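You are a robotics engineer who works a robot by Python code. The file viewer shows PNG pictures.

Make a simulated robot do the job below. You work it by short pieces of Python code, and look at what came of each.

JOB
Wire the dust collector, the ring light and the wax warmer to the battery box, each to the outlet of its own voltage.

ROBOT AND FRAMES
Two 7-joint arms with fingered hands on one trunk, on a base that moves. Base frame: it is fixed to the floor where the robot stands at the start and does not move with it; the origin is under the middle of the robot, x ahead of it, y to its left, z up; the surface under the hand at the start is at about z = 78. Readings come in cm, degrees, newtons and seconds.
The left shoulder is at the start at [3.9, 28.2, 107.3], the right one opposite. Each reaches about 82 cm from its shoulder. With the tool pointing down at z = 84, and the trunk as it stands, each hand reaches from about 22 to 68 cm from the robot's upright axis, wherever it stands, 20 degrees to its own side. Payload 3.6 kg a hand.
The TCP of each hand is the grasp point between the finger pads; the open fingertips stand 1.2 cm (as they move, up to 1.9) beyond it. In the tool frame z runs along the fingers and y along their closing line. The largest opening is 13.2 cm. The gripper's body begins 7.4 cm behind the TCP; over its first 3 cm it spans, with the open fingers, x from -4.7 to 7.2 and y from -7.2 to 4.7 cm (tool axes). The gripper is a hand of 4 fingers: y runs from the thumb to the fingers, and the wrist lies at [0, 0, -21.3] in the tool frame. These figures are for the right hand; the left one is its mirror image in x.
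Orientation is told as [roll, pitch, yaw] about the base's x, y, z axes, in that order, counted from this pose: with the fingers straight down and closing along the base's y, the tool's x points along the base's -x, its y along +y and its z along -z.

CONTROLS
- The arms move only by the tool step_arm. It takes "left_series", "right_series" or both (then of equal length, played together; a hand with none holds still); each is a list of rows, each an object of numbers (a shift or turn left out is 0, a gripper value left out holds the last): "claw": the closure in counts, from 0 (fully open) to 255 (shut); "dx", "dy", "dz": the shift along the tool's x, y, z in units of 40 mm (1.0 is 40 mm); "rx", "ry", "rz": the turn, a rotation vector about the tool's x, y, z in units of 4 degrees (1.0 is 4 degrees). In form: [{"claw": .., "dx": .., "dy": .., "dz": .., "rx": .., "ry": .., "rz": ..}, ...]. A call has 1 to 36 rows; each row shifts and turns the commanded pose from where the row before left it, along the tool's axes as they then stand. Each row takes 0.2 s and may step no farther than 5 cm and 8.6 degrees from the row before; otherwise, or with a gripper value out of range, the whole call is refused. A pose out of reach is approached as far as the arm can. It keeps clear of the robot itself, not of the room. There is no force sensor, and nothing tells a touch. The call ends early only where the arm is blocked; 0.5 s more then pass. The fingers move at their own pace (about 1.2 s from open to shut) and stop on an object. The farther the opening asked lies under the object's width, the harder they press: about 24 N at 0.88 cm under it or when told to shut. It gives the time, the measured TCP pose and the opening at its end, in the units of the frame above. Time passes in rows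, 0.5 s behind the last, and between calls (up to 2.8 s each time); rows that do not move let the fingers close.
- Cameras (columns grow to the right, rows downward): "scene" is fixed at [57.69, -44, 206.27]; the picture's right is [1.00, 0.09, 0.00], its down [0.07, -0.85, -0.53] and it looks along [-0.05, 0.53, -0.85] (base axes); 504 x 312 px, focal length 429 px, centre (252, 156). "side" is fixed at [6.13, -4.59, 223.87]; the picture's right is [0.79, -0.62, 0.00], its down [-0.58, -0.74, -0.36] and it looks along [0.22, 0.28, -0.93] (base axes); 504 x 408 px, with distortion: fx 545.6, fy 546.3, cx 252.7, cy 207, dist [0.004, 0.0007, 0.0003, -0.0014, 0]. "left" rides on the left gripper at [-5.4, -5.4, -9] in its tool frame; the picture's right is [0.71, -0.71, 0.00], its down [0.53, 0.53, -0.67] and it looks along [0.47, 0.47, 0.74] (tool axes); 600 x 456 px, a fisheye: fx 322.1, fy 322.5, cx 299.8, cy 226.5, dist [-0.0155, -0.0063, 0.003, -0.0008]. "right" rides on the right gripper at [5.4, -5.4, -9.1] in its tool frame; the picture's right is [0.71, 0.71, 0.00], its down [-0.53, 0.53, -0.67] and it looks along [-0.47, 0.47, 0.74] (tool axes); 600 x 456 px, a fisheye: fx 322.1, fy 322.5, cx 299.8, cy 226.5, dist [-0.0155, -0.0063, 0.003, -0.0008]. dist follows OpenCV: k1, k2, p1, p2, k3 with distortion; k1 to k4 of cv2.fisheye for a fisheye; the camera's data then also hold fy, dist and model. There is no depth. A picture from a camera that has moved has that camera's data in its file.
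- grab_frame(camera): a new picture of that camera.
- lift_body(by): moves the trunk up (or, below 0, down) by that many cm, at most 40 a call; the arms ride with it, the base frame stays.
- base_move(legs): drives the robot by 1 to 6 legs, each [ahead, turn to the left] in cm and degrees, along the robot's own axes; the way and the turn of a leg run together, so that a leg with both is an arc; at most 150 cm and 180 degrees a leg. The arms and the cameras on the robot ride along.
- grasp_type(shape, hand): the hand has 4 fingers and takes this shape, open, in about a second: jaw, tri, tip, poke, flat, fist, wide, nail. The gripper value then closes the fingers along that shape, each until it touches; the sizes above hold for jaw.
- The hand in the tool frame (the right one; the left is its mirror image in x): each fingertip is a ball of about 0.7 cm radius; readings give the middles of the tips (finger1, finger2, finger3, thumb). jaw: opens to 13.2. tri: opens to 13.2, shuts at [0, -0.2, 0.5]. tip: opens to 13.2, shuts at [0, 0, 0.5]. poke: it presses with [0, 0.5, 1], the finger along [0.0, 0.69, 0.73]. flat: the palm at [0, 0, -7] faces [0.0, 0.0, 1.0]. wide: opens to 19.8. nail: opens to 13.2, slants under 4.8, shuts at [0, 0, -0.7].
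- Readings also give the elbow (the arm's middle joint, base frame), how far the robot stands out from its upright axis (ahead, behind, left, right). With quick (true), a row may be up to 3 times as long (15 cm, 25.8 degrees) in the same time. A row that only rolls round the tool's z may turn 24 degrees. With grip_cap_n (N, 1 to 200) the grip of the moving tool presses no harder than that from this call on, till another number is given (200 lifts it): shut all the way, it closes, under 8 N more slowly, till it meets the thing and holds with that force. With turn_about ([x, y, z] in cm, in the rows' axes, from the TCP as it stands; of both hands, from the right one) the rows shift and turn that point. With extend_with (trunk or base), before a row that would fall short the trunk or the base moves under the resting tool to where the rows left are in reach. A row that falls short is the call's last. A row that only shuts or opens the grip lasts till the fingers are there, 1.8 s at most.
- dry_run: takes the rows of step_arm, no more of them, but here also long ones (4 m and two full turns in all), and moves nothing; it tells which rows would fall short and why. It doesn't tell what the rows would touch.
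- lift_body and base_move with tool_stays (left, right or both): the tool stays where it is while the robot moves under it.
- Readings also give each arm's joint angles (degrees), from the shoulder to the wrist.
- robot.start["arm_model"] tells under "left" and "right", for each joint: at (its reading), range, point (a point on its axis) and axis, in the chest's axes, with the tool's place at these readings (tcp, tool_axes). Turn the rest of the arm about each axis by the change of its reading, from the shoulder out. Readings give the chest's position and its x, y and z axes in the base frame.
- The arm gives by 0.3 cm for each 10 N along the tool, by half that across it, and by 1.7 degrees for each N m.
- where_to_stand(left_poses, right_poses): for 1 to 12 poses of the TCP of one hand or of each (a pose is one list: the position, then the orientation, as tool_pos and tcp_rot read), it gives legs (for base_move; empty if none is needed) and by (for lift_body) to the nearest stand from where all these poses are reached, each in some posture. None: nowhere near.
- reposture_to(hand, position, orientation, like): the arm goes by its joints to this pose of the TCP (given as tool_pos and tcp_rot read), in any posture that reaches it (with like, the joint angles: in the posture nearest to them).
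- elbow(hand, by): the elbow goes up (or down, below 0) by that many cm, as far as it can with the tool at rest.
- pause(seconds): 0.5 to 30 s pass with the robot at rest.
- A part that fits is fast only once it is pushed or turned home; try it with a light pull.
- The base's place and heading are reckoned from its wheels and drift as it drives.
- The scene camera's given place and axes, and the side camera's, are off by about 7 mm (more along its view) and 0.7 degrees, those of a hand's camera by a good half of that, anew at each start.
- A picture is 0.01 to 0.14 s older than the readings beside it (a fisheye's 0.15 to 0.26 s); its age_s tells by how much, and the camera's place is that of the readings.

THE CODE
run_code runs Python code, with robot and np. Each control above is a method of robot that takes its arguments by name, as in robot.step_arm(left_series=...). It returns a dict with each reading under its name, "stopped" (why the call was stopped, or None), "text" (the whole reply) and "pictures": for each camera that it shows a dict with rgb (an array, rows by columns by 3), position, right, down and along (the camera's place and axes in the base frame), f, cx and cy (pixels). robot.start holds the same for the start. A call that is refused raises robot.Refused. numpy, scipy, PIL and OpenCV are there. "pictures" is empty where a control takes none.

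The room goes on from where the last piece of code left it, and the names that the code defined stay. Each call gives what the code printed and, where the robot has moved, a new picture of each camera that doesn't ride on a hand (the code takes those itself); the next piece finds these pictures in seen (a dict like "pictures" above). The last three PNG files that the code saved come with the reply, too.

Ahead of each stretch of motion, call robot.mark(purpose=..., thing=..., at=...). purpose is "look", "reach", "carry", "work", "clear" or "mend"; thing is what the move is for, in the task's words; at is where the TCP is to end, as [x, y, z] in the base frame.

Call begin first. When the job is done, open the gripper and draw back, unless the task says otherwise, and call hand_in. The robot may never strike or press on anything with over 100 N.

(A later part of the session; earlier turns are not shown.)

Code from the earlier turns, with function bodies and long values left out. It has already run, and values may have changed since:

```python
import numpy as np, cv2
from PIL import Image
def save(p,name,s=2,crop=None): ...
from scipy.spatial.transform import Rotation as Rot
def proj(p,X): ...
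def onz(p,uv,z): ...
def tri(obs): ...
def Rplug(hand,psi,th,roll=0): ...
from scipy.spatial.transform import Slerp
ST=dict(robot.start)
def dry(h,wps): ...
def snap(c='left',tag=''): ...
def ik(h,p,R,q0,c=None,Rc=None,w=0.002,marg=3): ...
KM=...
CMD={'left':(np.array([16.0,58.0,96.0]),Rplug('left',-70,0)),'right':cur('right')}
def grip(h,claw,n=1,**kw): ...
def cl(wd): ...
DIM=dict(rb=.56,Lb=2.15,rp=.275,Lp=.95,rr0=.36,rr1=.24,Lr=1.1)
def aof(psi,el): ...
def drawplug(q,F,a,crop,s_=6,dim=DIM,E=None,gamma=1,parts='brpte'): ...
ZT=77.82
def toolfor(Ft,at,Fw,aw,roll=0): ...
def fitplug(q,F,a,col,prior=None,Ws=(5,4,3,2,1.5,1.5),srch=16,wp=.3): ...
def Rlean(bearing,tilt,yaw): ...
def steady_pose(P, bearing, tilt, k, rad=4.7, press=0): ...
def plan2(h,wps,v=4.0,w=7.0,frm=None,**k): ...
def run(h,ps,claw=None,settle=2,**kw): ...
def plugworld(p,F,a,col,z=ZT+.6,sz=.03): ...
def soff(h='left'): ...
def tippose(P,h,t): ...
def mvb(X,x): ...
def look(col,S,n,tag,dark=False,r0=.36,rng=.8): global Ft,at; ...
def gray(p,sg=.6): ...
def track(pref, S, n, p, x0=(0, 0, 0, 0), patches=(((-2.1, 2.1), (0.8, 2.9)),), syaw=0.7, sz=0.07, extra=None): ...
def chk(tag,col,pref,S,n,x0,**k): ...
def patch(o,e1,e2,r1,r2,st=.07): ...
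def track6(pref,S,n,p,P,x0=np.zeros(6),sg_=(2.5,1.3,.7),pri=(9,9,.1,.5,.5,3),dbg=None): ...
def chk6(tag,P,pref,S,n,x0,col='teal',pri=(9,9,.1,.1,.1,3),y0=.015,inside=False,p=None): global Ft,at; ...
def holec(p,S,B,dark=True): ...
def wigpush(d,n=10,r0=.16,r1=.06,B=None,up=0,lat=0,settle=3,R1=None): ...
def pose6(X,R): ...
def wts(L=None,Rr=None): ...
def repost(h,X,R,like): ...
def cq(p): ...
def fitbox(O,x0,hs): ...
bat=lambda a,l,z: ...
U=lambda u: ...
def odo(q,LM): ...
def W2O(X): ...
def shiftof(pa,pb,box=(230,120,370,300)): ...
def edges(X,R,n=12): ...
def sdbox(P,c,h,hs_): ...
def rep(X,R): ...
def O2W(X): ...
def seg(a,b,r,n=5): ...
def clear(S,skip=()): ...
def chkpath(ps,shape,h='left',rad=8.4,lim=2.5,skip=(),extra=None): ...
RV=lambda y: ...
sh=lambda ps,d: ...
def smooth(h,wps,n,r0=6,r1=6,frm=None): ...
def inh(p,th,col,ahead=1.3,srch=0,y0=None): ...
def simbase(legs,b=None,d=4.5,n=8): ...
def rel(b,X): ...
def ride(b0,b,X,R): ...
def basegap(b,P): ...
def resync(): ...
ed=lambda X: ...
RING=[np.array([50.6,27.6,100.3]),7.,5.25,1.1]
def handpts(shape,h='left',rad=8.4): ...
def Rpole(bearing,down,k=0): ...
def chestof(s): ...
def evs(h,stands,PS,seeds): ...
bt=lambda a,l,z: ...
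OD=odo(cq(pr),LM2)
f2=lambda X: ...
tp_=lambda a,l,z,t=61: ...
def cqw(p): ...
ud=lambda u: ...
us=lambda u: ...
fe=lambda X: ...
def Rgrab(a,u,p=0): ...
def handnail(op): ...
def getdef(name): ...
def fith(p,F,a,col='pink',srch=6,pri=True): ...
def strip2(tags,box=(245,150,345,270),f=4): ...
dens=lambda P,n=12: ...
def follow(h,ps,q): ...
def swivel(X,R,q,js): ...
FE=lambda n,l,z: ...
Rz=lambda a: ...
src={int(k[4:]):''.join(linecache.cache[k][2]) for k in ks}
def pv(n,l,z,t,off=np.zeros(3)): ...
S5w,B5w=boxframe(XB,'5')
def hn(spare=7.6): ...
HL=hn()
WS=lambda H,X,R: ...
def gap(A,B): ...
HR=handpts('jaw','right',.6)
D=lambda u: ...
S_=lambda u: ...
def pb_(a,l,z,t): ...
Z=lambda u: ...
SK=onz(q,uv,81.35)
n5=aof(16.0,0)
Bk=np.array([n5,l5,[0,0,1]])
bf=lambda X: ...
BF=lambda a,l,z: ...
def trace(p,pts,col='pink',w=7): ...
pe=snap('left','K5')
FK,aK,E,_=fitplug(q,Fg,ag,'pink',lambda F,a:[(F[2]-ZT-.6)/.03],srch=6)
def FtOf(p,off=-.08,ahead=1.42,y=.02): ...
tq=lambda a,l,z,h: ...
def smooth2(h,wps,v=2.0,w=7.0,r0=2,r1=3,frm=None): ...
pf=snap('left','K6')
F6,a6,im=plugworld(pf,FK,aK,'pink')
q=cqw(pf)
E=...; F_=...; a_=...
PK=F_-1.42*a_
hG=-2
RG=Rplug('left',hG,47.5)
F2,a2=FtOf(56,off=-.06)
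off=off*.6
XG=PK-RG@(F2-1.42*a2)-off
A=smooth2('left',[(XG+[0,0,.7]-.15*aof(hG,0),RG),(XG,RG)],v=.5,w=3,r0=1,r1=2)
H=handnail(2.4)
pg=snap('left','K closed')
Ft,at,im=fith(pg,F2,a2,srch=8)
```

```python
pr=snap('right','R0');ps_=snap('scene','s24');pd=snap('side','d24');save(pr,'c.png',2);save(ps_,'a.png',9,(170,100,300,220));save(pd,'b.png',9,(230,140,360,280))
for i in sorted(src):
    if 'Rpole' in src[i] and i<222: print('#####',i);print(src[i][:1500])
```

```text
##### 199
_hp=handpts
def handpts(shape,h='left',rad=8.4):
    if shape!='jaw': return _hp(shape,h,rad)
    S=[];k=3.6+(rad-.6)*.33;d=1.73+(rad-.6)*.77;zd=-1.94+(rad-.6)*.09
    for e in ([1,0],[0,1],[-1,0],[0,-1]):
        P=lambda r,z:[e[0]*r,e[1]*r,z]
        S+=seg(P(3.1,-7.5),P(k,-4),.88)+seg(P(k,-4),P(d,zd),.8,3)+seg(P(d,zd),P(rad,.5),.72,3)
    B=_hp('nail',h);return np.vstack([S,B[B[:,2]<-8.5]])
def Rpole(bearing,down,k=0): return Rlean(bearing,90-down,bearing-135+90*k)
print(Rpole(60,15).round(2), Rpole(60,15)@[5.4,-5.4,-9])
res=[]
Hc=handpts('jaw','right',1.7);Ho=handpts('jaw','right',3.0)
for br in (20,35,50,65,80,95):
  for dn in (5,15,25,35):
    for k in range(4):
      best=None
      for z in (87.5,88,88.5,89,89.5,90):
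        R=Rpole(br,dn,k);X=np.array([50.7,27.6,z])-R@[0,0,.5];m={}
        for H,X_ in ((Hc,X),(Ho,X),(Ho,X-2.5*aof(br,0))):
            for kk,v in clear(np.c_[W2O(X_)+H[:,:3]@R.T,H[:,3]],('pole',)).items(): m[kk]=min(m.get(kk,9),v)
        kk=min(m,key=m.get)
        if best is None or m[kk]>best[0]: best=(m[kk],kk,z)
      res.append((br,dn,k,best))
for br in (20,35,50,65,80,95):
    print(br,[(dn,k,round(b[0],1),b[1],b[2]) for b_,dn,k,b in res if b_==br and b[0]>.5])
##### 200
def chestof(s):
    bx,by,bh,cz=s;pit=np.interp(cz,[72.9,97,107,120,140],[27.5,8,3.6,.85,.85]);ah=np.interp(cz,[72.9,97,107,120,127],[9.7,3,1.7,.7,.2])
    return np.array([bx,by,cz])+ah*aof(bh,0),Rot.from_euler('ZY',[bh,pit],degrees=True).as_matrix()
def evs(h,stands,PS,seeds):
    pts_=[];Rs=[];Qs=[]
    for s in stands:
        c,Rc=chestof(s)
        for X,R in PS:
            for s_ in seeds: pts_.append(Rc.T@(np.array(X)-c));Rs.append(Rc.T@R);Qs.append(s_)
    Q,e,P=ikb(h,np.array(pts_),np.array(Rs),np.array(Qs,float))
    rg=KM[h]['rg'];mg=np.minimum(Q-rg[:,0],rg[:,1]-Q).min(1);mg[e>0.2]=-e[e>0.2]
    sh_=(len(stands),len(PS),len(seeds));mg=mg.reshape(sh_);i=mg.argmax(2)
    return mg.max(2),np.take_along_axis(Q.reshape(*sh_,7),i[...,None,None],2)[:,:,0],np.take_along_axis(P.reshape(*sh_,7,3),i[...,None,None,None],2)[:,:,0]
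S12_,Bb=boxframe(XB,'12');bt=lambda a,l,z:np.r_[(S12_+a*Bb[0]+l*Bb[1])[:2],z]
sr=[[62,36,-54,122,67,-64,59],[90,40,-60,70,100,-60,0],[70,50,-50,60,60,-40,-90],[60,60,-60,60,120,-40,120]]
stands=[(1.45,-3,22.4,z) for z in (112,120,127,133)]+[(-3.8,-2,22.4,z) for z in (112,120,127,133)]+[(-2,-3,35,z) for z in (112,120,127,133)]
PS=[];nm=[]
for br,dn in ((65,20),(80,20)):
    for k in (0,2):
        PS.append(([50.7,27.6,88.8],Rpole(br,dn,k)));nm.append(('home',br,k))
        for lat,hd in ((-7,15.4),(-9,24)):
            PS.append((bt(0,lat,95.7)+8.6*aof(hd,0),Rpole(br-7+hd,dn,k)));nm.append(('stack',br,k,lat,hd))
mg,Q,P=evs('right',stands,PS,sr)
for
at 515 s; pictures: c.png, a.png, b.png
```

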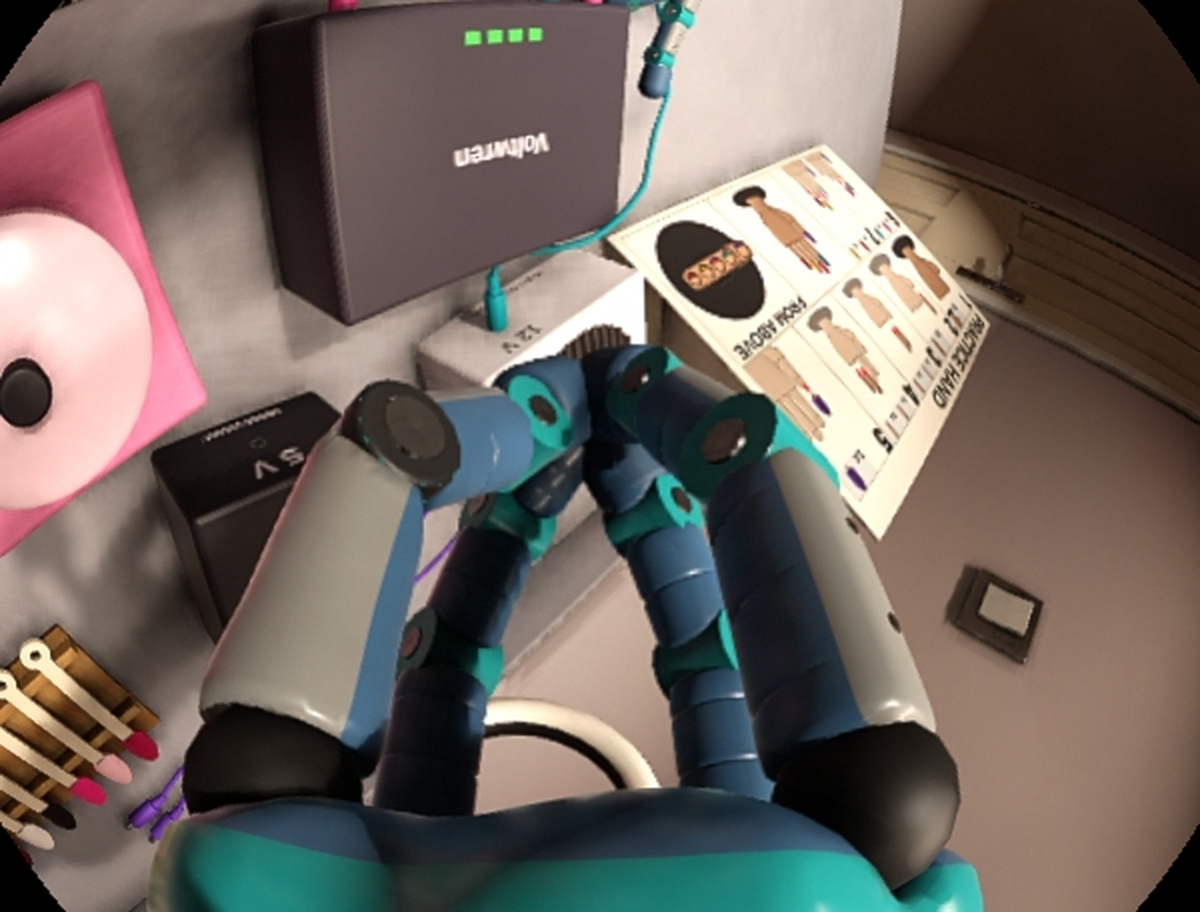

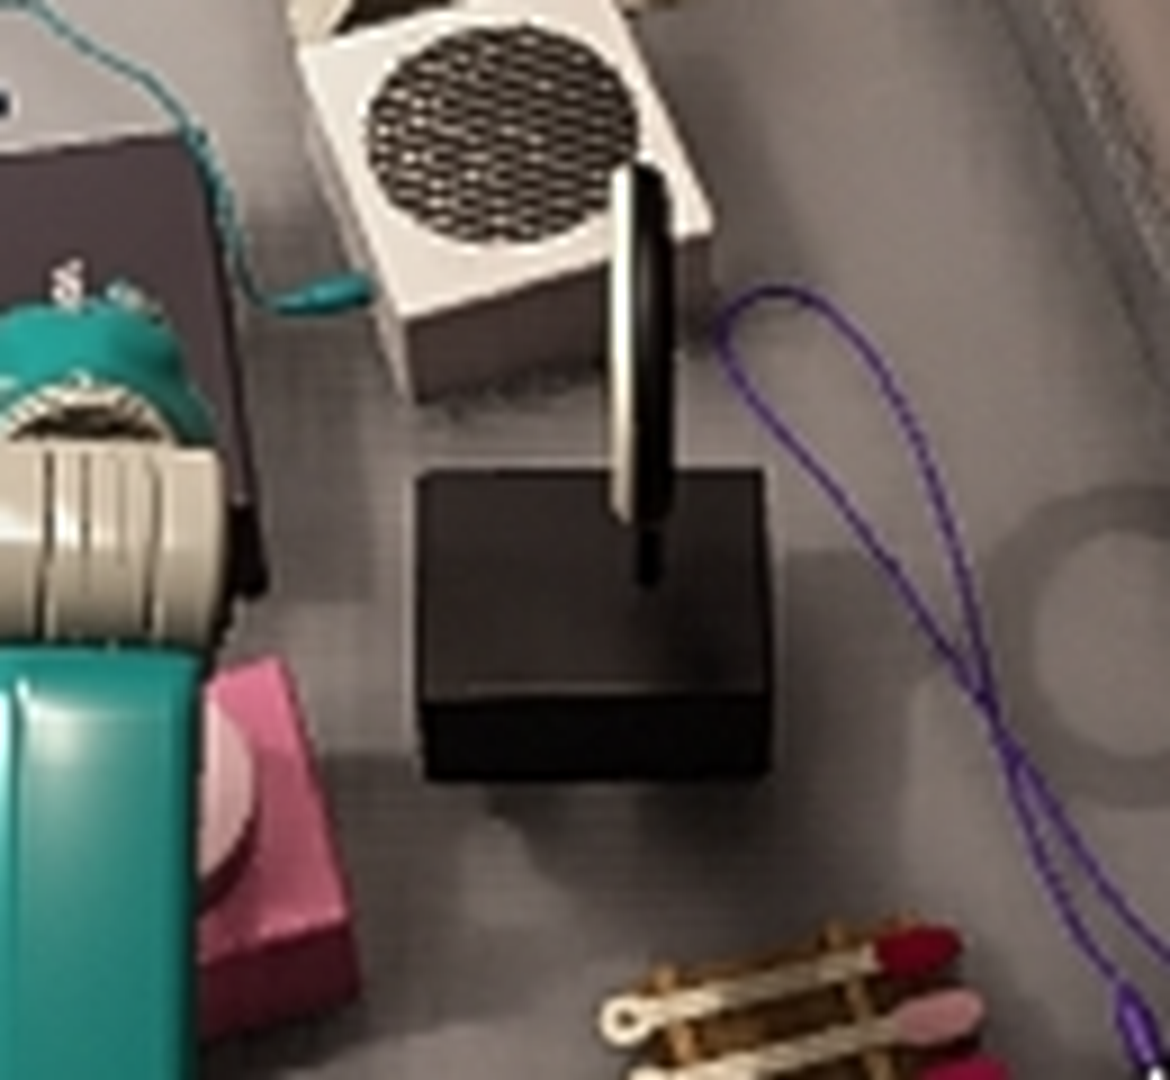

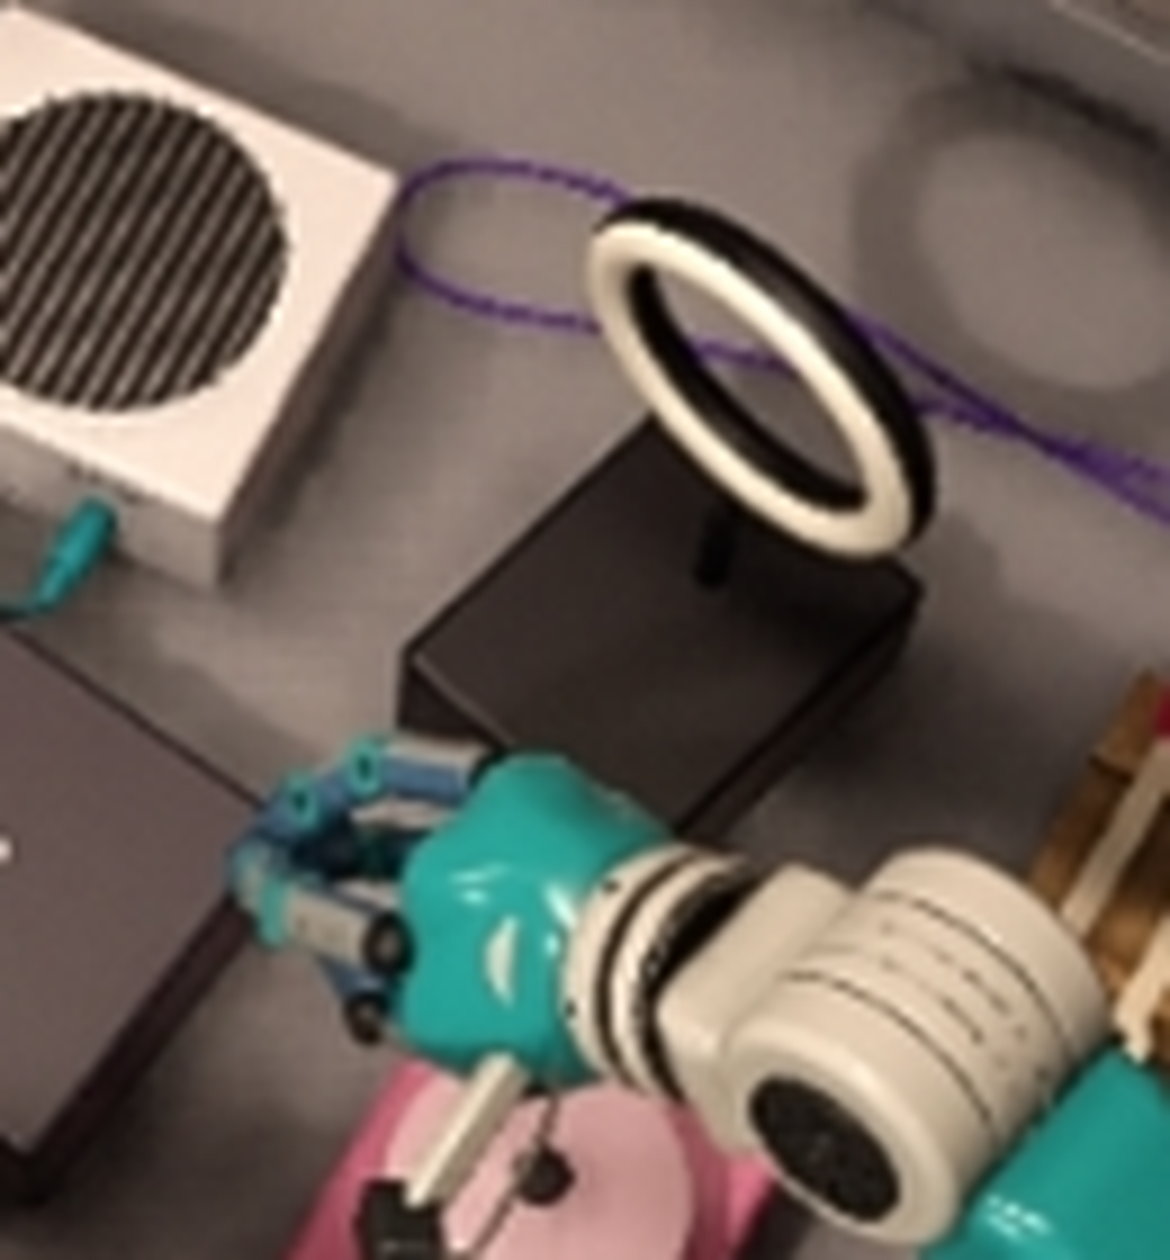

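```python
dO=SK-S5w*0-W2O(S5w);dO[2]=0;print('odometry offset at the battery',dO)
RC0=W2O(RING[0])+dO;hR=7+OD[2];Rr0=Rlean(hR+90,0,hR+90-135);Xg=np.r_[RC0[:2],105.2]
Rst=Rlean(106,0,106-135);Xst=BF(8.6,5.5,0);Xst[2]=105.2+6.9
qR=np.array(ST['right_joint angles'])
W=[(np.array([38,24,110.]),Rlean(105,28,-30)),(Xg+[0,0,6],Rr0),(Xg,Rr0),(Xg+[0,0,9],Rr0),(Xst+[0,0,2],Rst),(Xst,Rst)]
for o in follow('right',W,qR): print(o)
print(dry('right',W)[:300]);print(KM['right']['rg'].tolist())
P=BF(6.3,5.5-1.8,13.8);
for br,tl in ((106,50),(115,50),(125,52),(95,50)):
    X,R=steady_pose(P,br,tl,0,rad=.6);q_,e_,_=ik('right',X,R,qR);Wh=WS(HR,X,R)
    c_=BF(8.6,5.5,29.4);Q=(Wh[:,:3]-c_)@Bk.T;ring=(np.hypot(np.hypot(Q[:,1],Q[:,2])-5.25,Q[:,0])-1.1-Wh[:,3]).min();pole=(np.linalg.norm(Q-np.c_[0*Q[:,0],0*Q[:,0],np.clip(Q[:,2],-16,-6)],axis=1)-.5-Wh[:,3]).min()
    box=np.sort(sdbox(Wh[:,:3],BF(6.3,5.5,10.35),16,np.array([6.3,4.75,3.45]))-Wh[:,3])[:4]
    XL,RL=toolfor(*FtOf(48),BF(0,5.5,10.4),n5);print(br,tl,q_.round(0),round(e_,1),'ring %.1f pole %.1f'%(ring,pole),box.round(2),'left hand %.1f'%gap(Wh,WS(HL,XL,RL)))
```

```text
odometry offset at the battery [ 0.62 -0.01  0.  ]
([68, 27, -48, 94, 75, -83, 40], 0.0, [43.0, -13.0, 120.0])
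([99, 0, -67, 11, 87, -92, 7], 0.99, [32.0, 3.0, 131.0])
([94, -2, -72, 11, 88, -86, 7], 0.96, [32.0, 3.0, 128.0])
([102, 1, -64, 11, 85, -94, 7], 1.16, [32.0, 3.0, 132.0])
([111, -19, -61, 12, 88, -96, 20], 0.01, [22.0, 8.0, 133.0])
([106, -17, -63, 19, 87, -94, 24], 0.0, [24.0, 8.0, 131.0])
right hand would fall short: row 2, 3, 4, 5, 6 (row 2: the arm is stretched; short by 1.0 cm and 2.0 degrees; no clear posture reaches the last pose from here; it does with the base 30.0 cm ahead and 0.0 to the left and the trunk moved by -30.0; it does with the tool turned by [14.0, 4.0, 0.0] degre
[[-66.0, 170.0], [-23.0, 147.0], [-147.0, 147.0], [2.0, 144.0], [-164.0, 164.0], [-115.0, 115.0], [-172.0, 172.0]]
106 50 [ 45.   8. -57.  82.  52. -47.  31.] 0.0 ring 1.7 pole 1.0 [0.03 0.03 0.51 0.51] left hand 0.7
115 50 [ 48.   8. -56.  76.  67. -49.  15.] 0.0 ring 1.3 pole 1.1 [0.03 0.03 0.51 0.51] left hand 0.7
125 52 [ 48.   5. -51.  68.  78. -55.  -6.] 0.0 ring 1.2 pole 1.0 [0.03 0.03 0.47 0.47] left hand 0.7
95 50 [ 39.   5. -54.  87.  34. -51.  47.] 0.0 ring 2.2 pole 1.0 [0.03 0.03 0.51 0.51] left hand -0.5
at 515 s; pictures: scene, side
```

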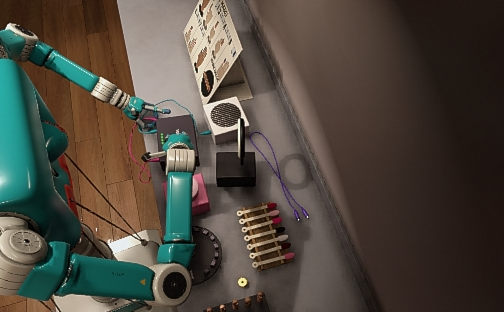

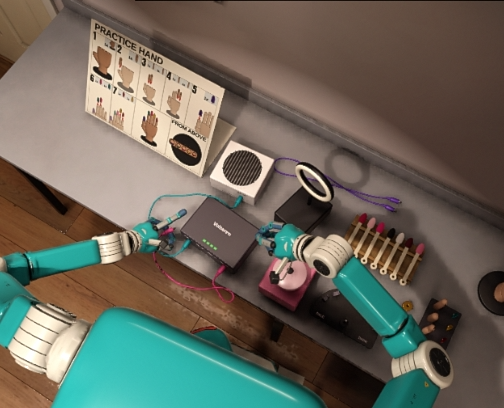

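```python
for nm in ['save','enh','snap','show','upd','cur','resync','go','run','smooth','smooth2','go2','lin','wigpush','grip','cl','dry','repost','wts','Rplug','Rlean','Rpole','Rgrab','Rz','steady_pose','aof','atool','toolfor','relmove','rpy_of','plugworld','FtOf']:
    try:
        print(getdef(nm))
    except Exception as e:
        print(nm,'ERR',e)
```

```text
ape[0]*s)),Image.LANCZOS).save(name)")
(48, 'def enh(im,g=.5,lo=0,hi=160): return (255*np.clip((im.astype(float)-lo)/(hi-lo),0,1)**g).astype(np.uint8)')
(10, "def snap(c='left',tag=''):\n    r=upd(robot.grab_frame(camera=c));p=r['pictures'][c]\n    if c in('left','right'):\n        p['tp'],p['tR']=cur(c);p['tips']=np.array(ST[c+'_fingertips']);p['hand']=c\n    p['tag']=tag;p['cam']=c;p['base']=ST['robot x, y, heading'];p['i']=len(LOG);LOG.append(p);return p")
(10, "def show(r,h='left'):\n    upd(r);print('stopped:',r['stopped'],'| t',r['clock'],h,r[h+'_tool_pos'],r[h+'_tcp_rot'],'w',r[h+'_grip_width'],'q',r[h+'_joint angles'],'elbow',r[h+'_elbow'],'chest',r['chest position'])\n    extra=[l for l in r['text'].split('\\n') if not any(l.startswith(k) for k in ['clock','left_','right_','trunk','robot x','stands','chest'])]\n    if extra: print(extra)")
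(9, "def upd(r):\n    for k,v in r.items():\n        if k not in('pictures',): ST[k]=v\n    return r")
(9, "def cur(h): return np.array(ST[h+'_tool_pos'],float),Rtool(ST[h+'_tcp_rot'])")
(189, "def resync():\n    for h in('left','right'): CMD[h]=(cmdpos(h),cur(h)[1])")
(24, "def go(h,wps,claw=None,v=4.0,w=7.0,nmin=2,test=False,ease=True,clawspan=(0,1),settle=2,**kw):\n    poses,rows=plan(h,wps,v,w,nmin,ease)\n    if claw is not None:\n        n=len(rows)\n        for i,r in enumerate(rows):\n            f=np.clip(((i+1)/n-clawspan[0])/max(clawspan[1]-clawspan[0],1e-6),0,1);r['claw']=float(CLAW[h]+(claw-CLAW[h])*f)\n    rows+= [{'dx':0.0}]*min(settle,max(0,36-len(rows)))\n    if test:\n        print(len(rows),robot.dry_run(**{h+'_series':rows[:36]})['text']);return\n    assert len(rows)<=36,len(rows)\n    r=robot.step_arm(**{h+'_series':rows},**kw);upd(r)\n    if claw is not None: CLAW[h]=claw\n    CMD[h]=poses[-1];show(r,h)\n    m=cur(h);print('  lag',m[0]-CMD[h][0],Rot.from_matrix(m[1]@CMD[h][1].T).as_rotvec(degrees=True),'tips',ST[h+'_fingertips'])\n    return r")
(108, "def run(h,ps,claw=None,settle=2,**kw):\n    rows=rows_from(CMD[h][0],CMD[h][1],[(np.array(a,float),b) for a,b in ps])\n    if claw is not None:\n        for r,c in zip(rows,claw): r['claw']=float(c)\n        CLAW[h]=float(claw[min(len(claw),len(rows))-1])\n    rows+=[{'dx':0.0}]*settle\n    r=robot.step_arm(**{h+'_series':rows},**kw);upd(r);CMD[h]=(np.array(ps[-1][0],float),ps[-1][1]);show(r,h)\n    m=cur(h);print('  lag',m[0]-CMD[h][0],Rot.from_matrix(m[1]@CMD[h][1].T).as_rotvec(degrees=True),'tips',ST[h+'_fingertips']);return r")
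(179, "def smooth(h,wps,n,r0=6,r1=6,frm=None):\n    p0,R0=frm or CMD[h];P=np.array([p0]+[np.array(a,float) for a,_ in wps]);Rs=[R0]+[b for _,b in wps]\n    t=np.r_[0,np.cumsum(np.maximum(np.linalg.norm(np.diff(P,axis=0),axis=1),1e-3))]\n    from scipy.interpolate import CubicSpline\n    fp=CubicSpline(t,P,bc_type='natural') if len(t)>2 else (lambda x:P[0]+np.outer(x/t[-1],P[1]-P[0]))\n    sp=np.minimum(1,np.minimum((np.arange(n)+.5)/max(r0,.5),(n-np.arange(n)-.5)/max(r1,.5)));tt=np.minimum(np.cumsum(sp)/sp.sum()*t[-1],t[-1])\n    return list(zip(fp(tt),Slerp(t,Rot.from_matrix(np.array(Rs)))(tt).as_matrix()))")
None
(90, "def go2(L,Rr,n=None,clawL=None,clawR=None,settle=2,test=False,**kw):\n    # L, Rr: lists of (pos,R) one per row (or None to hold the command)\n    n=max(len(L or []),len(Rr or []));ser={}\n    for h,ps,cw in (('left',L,clawL),('right',Rr,clawR)):\n        ps=list(ps or []);last=ps[-1] if ps else CMD[h];ps=ps+[last]*(n+settle-len(ps))\n        rows=rows_from(CMD[h][0],CMD[h][1],[(np.array(a,float),b) for a,b in ps])\n        if cw is not None:\n            cw_=np.interp(np.arange(len(rows))+1,[0,n],[CLAW[h],cw]) if np.isscalar(cw) else list(cw)+[cw[-1]]*(len(rows)-len(cw))\n            for r,c in zip(rows,cw_): r['claw']=float(c)\n        ser[h+'_series']=rows\n        if not test:\n            CMD[h]=(np.array(last[0],float),last[1])\n            if cw is not None: CLAW[h]=float(cw_[-1])\n    if test: print(robot.dry_run(**ser)['text']);return\n    r=robot.step_arm(**ser,**kw);upd(r)\n    for h in('left','right'):\n        show(r,h);m=cur(h);print('  lag',m[0]-CMD[h][0],Rot.from_matrix(m[1]@CMD[h][1].T).as_rotvec(degrees=True),'tips',ST[h+'_fingertips'])\n    return r")
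(90, 'def lin(h,d,n,wait=0,frm=None):\n    p0,R0=frm or CMD[h];return [(p0,R0)]*wait+[(p0+np.array(d)*(i+1)/n,R0) for i in range(n)]')
(129, "def wigpush(d,n=10,r0=.16,r1=.06,B=None,up=0,lat=0,settle=3,R1=None):\n    X0,R0=CMD['left'];ps=[]\n    for i in range(n):\n        f=(i+1)/n;r=r0+(r1-r0)*f;a=np.radians(70*i);r*=(i<n-1)\n        R=R0 if R1 is None else Slerp([0,1],Rot.from_matrix([R0,R1]))(f).as_matrix()\n        ps.append((X0+B.T@[d*f,lat*f+r*np.cos(a),up*f+r*np.sin(a)],R))\n    return ps")
(18, "def grip(h,claw,n=1,**kw):\n    r=robot.step_arm(**{h+'_series':[{'claw':float(claw)}]*n},**kw);CLAW[h]=claw;show(r,h);print(ST[h+'_fingertips']);return r")
(18, 'def cl(wd): return float(np.clip(255*(1-wd/13.2),0,255))')
(9, "def dry(h,wps):\n    p0,R0=cur(h)\n    r=robot.dry_run(**{h+'_series':rows_from(p0,R0,[(np.array(p,float),R) for p,R in wps])})\n    return r['text']")
(137, "def repost(h,X,R,like):\n    r=upd(robot.reposture_to(hand=h,position=[float(v) for v in X],orientation=[float(v) for v in rpy_of(R)],like=[float(v) for v in like]));show(r,h)\n    CMD[h]=(np.array(X,float),R);print('  cmdpos',cmdpos(h),'asked',X);return r")
(133, "def wts(L=None,Rr=None):\n    k={}\n    if L: k['left_poses']=[pose6(*p_) for p_ in L]\n    if Rr: k['right_poses']=[pose6(*p_) for p_ in Rr]\n    try: r=robot.where_to_stand(**k);return r['text']\n    except Exception as e: return str(e)")
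(8, "def Rplug(hand,psi,th,roll=0):\n    R=Rot.from_euler('z',psi,degrees=True)*Rot.from_euler('x',roll,degrees=True)*Rot.from_euler('y',-th,degrees=True)\n    if hand=='right': R=R*Rot.from_euler('z',180,degrees=True)\n    return R.as_matrix()@F0")
(83, 'def Rlean(bearing,tilt,yaw):\n    ax=aof(bearing-90,0)\n    return Rot.from_rotvec(ax*np.radians(tilt)).as_matrix()@Rtool([0,0,yaw])')
(199, 'def Rpole(bearing,down,k=0): return Rlean(bearing,90-down,bearing-135+90*k)')
(216, 'def Rgrab(a,u,p=0):\n    a=np.array(a,float)/np.linalg.norm(a);u=np.array(u,float);u=u-a*(a@u);u/=np.linalg.norm(u);p=np.radians(p)\n    z=a*np.sin(p)-u*np.cos(p);x=-(a*np.cos(p)+u*np.sin(p));return np.stack([x,np.cross(z,x),z],1)')
None
(84, 'def steady_pose(P,bearing,tilt,k,rad=4.7,press=0):\n    # P: point between the two lower fingertips on the top; k: which diagonal (0: camera toward the robot)\n    R=Rlean(bearing,tilt,bearing-135+90*k)\n    tips=np.array([[rad,0,.5],[0,rad,.5],[-rad,0,.5],[0,-rad,.5]])@R.T\n    lo=tips[np.argsort(tips[:,2])[:2]].mean(0)\n    return np.array(P)+[0,0,.75-press]-lo,R')
(31, 'def aof(psi,el): psi,el=np.radians([psi,el]);return np.array([np.cos(el)*np.cos(psi),np.cos(el)*np.sin(psi),np.sin(el)])')
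(32, 'def atool(th,yw): th,yw=np.radians([th,yw]);return np.array([-np.cos(th)*np.cos(yw),np.sin(yw),np.sin(th)*np.cos(yw)])')
(49, 'def toolfor(Ft,at,Fw,aw,roll=0):\n    yw=np.cross([0,0,1],aw);yw=Rot.from_rotvec(np.array(aw)*np.radians(roll)).apply(yw)\n    R=frame(np.array(aw,float),yw)@frame(at,np.array([0,1.,0])).T\n    return np.array(Fw)-R@Ft,R')
(52, "def relmove(h,p,Ft,at,Fw,aw,rot=True,roll=0):\n    # command that brings the plug (seen in picture p) to Fw, aw; static arm error carried over\n    tp,tR=p['pose'];Xc,Rc_=CMD[h]\n    X,R=toolfor(Ft,at,Fw,aw,roll)\n    if not rot: R=tR;X=np.array(Fw)-R@Ft\n    return X+(Xc-tp),R@tR.T@Rc_")
(7, "def rpy_of(R): return Rot.from_matrix(R@F0).as_euler('xyz',degrees=True)")
(111, "def plugworld(p,F,a,col,z=ZT+.6,sz=.03):\n    q=viewcam(p,DC['left'])\n    F,a,E,_=fitplug(q,np.array(F,float),np.array(a,float),col,lambda F,a:[(F[2]-z)/sz,np.degrees(a[2])/1.5])\n    print(p['tag'],'F',F,'heading %.1f el %.1f'%(np.degrees(np.arctan2(a[1],a[0])),np.degrees(np.arcsin(a[2]))))\n    u=proj(q,F-a)[0].astype(int);return F,a,drawplug(q,F,a,(max(u[0]-60,0),max(u[1]-60,0),u[0]+60,u[1]+60),5,DIM,E,gamma=.8)")
None
at 515 s; pictures: none, as the robot has not moved
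```

```python
for nm in ['fith','track6','patch','chk6','findring','fitplug','drawplug','odo','W2O','O2W','cq','cqw','vcam','tcam','proj','onz','tri','planeview']:
    try:
        d=getdef(nm); print(d[1] if d else (nm,None))
    except Exception as e:
        print(nm,'ERR',e)
ps_=snap('scene');pd_=snap('side');pr_=snap('right');pl_=snap('left')
```

```text
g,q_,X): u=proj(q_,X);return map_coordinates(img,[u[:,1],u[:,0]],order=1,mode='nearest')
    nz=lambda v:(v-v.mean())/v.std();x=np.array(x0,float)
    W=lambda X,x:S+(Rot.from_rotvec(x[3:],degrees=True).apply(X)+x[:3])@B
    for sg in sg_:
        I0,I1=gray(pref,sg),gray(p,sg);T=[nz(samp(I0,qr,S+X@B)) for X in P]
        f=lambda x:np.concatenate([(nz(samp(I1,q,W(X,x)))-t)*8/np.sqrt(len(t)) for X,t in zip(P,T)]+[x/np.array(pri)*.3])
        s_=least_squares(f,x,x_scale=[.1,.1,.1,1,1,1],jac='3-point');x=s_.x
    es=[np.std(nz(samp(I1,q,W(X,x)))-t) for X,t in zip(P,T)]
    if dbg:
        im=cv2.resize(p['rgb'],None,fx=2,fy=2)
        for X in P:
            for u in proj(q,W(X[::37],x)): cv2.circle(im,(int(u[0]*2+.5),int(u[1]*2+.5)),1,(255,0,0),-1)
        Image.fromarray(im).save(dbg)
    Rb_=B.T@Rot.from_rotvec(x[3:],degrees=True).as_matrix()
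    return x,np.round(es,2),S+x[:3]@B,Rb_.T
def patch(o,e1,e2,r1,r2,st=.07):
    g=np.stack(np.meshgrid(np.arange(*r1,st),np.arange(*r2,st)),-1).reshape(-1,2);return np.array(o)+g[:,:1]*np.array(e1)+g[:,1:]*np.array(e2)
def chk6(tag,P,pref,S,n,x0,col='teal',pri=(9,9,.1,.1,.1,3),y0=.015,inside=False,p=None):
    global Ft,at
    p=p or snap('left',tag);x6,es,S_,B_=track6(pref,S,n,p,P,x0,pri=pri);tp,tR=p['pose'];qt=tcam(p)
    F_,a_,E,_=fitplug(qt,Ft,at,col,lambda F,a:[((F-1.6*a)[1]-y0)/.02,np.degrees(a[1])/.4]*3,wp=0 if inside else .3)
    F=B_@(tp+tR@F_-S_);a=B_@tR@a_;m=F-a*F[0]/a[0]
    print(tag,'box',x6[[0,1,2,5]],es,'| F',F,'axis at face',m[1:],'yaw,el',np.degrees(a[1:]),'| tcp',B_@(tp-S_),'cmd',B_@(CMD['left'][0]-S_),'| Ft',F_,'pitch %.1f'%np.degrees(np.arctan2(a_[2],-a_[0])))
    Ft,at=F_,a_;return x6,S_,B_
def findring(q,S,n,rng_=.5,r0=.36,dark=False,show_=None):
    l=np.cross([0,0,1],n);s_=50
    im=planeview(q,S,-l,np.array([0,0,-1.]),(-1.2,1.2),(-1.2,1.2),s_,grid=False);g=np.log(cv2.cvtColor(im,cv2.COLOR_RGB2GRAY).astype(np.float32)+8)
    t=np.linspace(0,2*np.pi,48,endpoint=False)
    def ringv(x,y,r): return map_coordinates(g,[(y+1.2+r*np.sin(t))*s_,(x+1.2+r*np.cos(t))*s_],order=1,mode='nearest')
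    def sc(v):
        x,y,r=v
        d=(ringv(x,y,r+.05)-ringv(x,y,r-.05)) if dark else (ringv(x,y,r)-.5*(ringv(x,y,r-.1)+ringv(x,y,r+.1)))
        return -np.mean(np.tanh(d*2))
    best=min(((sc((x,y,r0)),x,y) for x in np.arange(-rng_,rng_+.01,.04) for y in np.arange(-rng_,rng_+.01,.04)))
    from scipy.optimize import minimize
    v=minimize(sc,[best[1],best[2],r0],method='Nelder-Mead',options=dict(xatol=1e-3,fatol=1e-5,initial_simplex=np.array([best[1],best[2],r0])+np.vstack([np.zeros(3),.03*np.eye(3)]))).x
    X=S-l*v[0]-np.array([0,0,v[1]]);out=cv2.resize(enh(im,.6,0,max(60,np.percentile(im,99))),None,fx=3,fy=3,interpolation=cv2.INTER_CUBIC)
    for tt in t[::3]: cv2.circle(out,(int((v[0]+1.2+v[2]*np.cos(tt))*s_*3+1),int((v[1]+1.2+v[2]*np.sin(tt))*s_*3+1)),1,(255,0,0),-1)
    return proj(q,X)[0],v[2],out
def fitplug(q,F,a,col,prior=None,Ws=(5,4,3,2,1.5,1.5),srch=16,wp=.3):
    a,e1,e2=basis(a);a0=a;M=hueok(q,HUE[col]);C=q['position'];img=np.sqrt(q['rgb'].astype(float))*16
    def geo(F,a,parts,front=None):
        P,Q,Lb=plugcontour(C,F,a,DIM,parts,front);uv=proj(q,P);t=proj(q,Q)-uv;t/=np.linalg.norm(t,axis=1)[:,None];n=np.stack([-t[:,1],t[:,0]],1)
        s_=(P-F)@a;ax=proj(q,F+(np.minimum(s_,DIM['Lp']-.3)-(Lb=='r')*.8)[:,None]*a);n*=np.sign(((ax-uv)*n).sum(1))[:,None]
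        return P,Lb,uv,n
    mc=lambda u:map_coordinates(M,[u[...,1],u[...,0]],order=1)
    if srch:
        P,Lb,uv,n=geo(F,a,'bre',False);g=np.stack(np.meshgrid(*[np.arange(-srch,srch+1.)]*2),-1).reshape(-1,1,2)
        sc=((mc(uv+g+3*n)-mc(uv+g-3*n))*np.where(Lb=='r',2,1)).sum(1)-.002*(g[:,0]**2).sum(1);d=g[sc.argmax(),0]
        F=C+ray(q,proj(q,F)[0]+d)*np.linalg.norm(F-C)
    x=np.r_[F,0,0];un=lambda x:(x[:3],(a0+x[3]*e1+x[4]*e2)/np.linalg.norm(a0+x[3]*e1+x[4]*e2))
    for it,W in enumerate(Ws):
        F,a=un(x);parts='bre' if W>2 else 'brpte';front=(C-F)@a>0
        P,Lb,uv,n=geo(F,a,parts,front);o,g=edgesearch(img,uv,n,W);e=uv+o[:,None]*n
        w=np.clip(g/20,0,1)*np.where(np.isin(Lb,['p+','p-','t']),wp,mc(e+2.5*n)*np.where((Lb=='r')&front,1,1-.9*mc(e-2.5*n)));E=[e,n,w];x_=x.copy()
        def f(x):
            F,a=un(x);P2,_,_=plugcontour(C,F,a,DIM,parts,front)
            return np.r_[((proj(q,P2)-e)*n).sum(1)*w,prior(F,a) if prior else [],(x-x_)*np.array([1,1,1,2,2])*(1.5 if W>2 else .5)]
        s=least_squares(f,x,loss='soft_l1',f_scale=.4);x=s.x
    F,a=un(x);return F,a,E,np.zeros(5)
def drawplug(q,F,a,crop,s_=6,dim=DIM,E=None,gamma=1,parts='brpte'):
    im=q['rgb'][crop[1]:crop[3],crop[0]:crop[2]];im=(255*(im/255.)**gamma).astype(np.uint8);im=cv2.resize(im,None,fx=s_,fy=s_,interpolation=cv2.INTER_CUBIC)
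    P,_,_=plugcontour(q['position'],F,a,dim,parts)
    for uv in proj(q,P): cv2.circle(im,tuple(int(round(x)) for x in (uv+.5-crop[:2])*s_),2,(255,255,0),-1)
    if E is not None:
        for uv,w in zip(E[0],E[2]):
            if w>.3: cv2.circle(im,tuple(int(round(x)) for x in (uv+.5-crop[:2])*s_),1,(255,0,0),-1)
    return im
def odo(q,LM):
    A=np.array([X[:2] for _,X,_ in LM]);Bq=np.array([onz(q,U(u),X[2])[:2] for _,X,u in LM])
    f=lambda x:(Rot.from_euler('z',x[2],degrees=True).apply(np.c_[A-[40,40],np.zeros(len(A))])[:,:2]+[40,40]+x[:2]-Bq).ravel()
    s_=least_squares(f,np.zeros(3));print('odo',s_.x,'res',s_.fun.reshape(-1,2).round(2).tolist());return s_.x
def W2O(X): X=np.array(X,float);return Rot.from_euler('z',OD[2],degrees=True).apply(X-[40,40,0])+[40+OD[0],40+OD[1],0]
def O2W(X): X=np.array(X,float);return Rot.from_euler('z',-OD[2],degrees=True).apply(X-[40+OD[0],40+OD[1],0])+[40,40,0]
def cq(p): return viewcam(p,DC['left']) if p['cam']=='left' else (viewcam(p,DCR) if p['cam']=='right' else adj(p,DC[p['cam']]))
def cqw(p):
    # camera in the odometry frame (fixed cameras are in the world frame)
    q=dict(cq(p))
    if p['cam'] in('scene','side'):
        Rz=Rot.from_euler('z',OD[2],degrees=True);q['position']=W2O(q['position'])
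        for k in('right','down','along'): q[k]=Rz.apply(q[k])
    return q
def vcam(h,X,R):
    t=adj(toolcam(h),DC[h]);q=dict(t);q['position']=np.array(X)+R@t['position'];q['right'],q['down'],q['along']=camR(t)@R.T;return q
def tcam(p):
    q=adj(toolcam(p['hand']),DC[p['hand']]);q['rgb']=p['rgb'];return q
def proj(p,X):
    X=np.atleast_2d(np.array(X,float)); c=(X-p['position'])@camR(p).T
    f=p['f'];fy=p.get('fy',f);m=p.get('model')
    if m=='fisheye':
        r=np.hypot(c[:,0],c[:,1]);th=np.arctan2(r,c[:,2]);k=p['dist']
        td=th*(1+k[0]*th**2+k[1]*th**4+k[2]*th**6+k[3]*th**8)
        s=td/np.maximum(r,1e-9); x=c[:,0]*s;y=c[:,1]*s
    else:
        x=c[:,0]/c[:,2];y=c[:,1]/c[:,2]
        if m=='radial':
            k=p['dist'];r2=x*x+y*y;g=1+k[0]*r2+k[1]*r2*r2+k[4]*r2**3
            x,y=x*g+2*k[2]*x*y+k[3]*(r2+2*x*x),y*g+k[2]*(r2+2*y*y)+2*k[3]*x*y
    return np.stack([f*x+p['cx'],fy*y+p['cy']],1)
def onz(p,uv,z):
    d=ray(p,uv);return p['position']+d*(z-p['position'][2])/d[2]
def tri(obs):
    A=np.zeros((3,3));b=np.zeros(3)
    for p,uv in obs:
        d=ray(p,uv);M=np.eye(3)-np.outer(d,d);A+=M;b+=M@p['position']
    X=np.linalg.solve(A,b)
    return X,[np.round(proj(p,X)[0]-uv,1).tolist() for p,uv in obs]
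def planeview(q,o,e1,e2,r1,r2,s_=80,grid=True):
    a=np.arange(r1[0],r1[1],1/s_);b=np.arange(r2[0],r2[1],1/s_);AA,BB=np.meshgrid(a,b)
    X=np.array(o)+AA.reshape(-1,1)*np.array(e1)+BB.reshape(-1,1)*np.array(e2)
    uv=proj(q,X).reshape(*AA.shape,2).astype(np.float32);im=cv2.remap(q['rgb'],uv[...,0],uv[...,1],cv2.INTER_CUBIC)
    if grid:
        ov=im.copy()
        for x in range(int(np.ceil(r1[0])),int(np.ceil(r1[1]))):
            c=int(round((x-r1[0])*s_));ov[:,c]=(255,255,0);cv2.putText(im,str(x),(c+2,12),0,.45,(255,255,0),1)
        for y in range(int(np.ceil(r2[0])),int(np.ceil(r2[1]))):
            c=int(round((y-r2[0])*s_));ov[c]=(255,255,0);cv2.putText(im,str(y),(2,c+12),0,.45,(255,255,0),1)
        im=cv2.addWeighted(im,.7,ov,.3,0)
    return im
at 515 s; pictures: none, as the robot has not moved
```

```python
for nm in ['save','handpts','handnail','gap','clear','chkpath','sdbox','follow','evs','ik','fk','simbase','dens','trace','BF','bf','FE','fe']:
    try:
        d=getdef(nm); print(d[1] if d else (nm,None))
    except Exception as e:
        print(nm,'ERR',e)
save(ps_['rgb'],'a.png',3);save(pd_['rgb'],'b.png',2.5);save(pr_['rgb'],'c.png',2)
```

```text
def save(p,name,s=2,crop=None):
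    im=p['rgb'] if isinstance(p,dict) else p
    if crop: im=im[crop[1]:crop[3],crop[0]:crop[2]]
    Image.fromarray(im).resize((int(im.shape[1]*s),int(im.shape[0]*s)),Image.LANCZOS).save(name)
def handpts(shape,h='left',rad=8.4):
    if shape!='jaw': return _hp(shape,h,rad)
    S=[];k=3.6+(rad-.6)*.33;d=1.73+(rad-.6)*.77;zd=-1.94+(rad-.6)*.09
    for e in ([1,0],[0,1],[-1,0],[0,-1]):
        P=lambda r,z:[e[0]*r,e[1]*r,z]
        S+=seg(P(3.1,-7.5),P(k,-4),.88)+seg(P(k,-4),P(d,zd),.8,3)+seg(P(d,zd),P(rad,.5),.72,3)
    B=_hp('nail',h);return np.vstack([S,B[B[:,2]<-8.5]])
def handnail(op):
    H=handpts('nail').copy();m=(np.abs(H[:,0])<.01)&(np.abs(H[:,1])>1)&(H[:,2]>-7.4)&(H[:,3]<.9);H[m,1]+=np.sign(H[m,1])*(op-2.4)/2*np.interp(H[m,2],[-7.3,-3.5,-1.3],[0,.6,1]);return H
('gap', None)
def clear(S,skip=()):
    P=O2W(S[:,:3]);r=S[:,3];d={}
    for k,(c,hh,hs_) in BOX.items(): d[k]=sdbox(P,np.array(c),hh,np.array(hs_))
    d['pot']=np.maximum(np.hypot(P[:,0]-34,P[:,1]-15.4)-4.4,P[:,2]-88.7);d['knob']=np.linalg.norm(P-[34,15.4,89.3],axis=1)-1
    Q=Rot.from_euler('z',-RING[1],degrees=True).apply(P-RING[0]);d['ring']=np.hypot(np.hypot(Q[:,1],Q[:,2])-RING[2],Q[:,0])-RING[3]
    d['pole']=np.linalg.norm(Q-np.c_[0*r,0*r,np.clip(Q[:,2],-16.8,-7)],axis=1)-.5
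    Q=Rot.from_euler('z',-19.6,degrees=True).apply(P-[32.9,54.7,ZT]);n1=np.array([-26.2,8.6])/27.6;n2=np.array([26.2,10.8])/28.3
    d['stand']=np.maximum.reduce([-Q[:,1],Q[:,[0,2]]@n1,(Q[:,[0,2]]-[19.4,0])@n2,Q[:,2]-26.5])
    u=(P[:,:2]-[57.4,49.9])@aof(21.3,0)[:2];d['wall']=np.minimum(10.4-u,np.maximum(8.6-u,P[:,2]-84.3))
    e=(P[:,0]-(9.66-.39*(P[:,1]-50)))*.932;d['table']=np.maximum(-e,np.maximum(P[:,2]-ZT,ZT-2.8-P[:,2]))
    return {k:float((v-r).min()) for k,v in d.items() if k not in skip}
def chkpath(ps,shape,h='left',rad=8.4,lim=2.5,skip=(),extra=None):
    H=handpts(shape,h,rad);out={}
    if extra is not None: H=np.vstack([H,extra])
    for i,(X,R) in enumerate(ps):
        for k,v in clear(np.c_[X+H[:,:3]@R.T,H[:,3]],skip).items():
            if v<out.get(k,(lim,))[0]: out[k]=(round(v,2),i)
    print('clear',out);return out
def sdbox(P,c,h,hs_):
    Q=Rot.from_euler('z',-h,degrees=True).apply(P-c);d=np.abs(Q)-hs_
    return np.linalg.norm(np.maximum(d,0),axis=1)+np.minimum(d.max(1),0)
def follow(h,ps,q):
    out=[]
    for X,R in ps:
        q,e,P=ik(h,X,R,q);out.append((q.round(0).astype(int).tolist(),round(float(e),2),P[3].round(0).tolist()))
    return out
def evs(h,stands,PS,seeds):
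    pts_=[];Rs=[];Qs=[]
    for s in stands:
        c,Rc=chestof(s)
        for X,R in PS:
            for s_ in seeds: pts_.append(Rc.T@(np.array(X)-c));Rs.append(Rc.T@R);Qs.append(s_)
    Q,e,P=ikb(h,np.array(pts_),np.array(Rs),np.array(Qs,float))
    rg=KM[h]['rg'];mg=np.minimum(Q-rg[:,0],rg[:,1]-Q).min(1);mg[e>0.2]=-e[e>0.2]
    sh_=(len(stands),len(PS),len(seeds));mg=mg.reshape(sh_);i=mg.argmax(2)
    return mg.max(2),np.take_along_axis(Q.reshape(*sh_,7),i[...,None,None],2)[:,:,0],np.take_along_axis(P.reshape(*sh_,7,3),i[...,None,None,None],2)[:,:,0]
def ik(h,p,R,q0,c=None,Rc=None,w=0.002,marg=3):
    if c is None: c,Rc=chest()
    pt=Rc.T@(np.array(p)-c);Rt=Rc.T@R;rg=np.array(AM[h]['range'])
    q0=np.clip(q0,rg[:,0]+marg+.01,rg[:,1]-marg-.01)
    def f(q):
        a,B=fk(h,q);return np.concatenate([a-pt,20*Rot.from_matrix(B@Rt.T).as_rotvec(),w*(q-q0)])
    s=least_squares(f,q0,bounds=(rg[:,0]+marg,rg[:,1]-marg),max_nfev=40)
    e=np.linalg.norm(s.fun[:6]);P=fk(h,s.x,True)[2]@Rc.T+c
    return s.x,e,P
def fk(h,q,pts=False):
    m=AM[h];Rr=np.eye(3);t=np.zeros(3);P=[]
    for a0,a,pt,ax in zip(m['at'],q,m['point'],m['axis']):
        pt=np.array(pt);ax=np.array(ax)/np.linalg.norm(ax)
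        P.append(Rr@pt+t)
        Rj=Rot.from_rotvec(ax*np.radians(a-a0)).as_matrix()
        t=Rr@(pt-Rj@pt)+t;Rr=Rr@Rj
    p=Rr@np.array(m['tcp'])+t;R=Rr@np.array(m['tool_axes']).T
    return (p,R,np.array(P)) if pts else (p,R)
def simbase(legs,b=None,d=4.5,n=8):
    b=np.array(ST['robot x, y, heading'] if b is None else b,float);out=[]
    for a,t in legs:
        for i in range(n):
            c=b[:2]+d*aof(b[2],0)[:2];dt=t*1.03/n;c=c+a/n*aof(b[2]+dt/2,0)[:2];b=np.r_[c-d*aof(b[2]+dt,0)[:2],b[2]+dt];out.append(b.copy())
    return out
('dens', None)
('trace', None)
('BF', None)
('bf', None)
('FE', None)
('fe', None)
at 515 s; pictures: a.png, b.png, c.png
```

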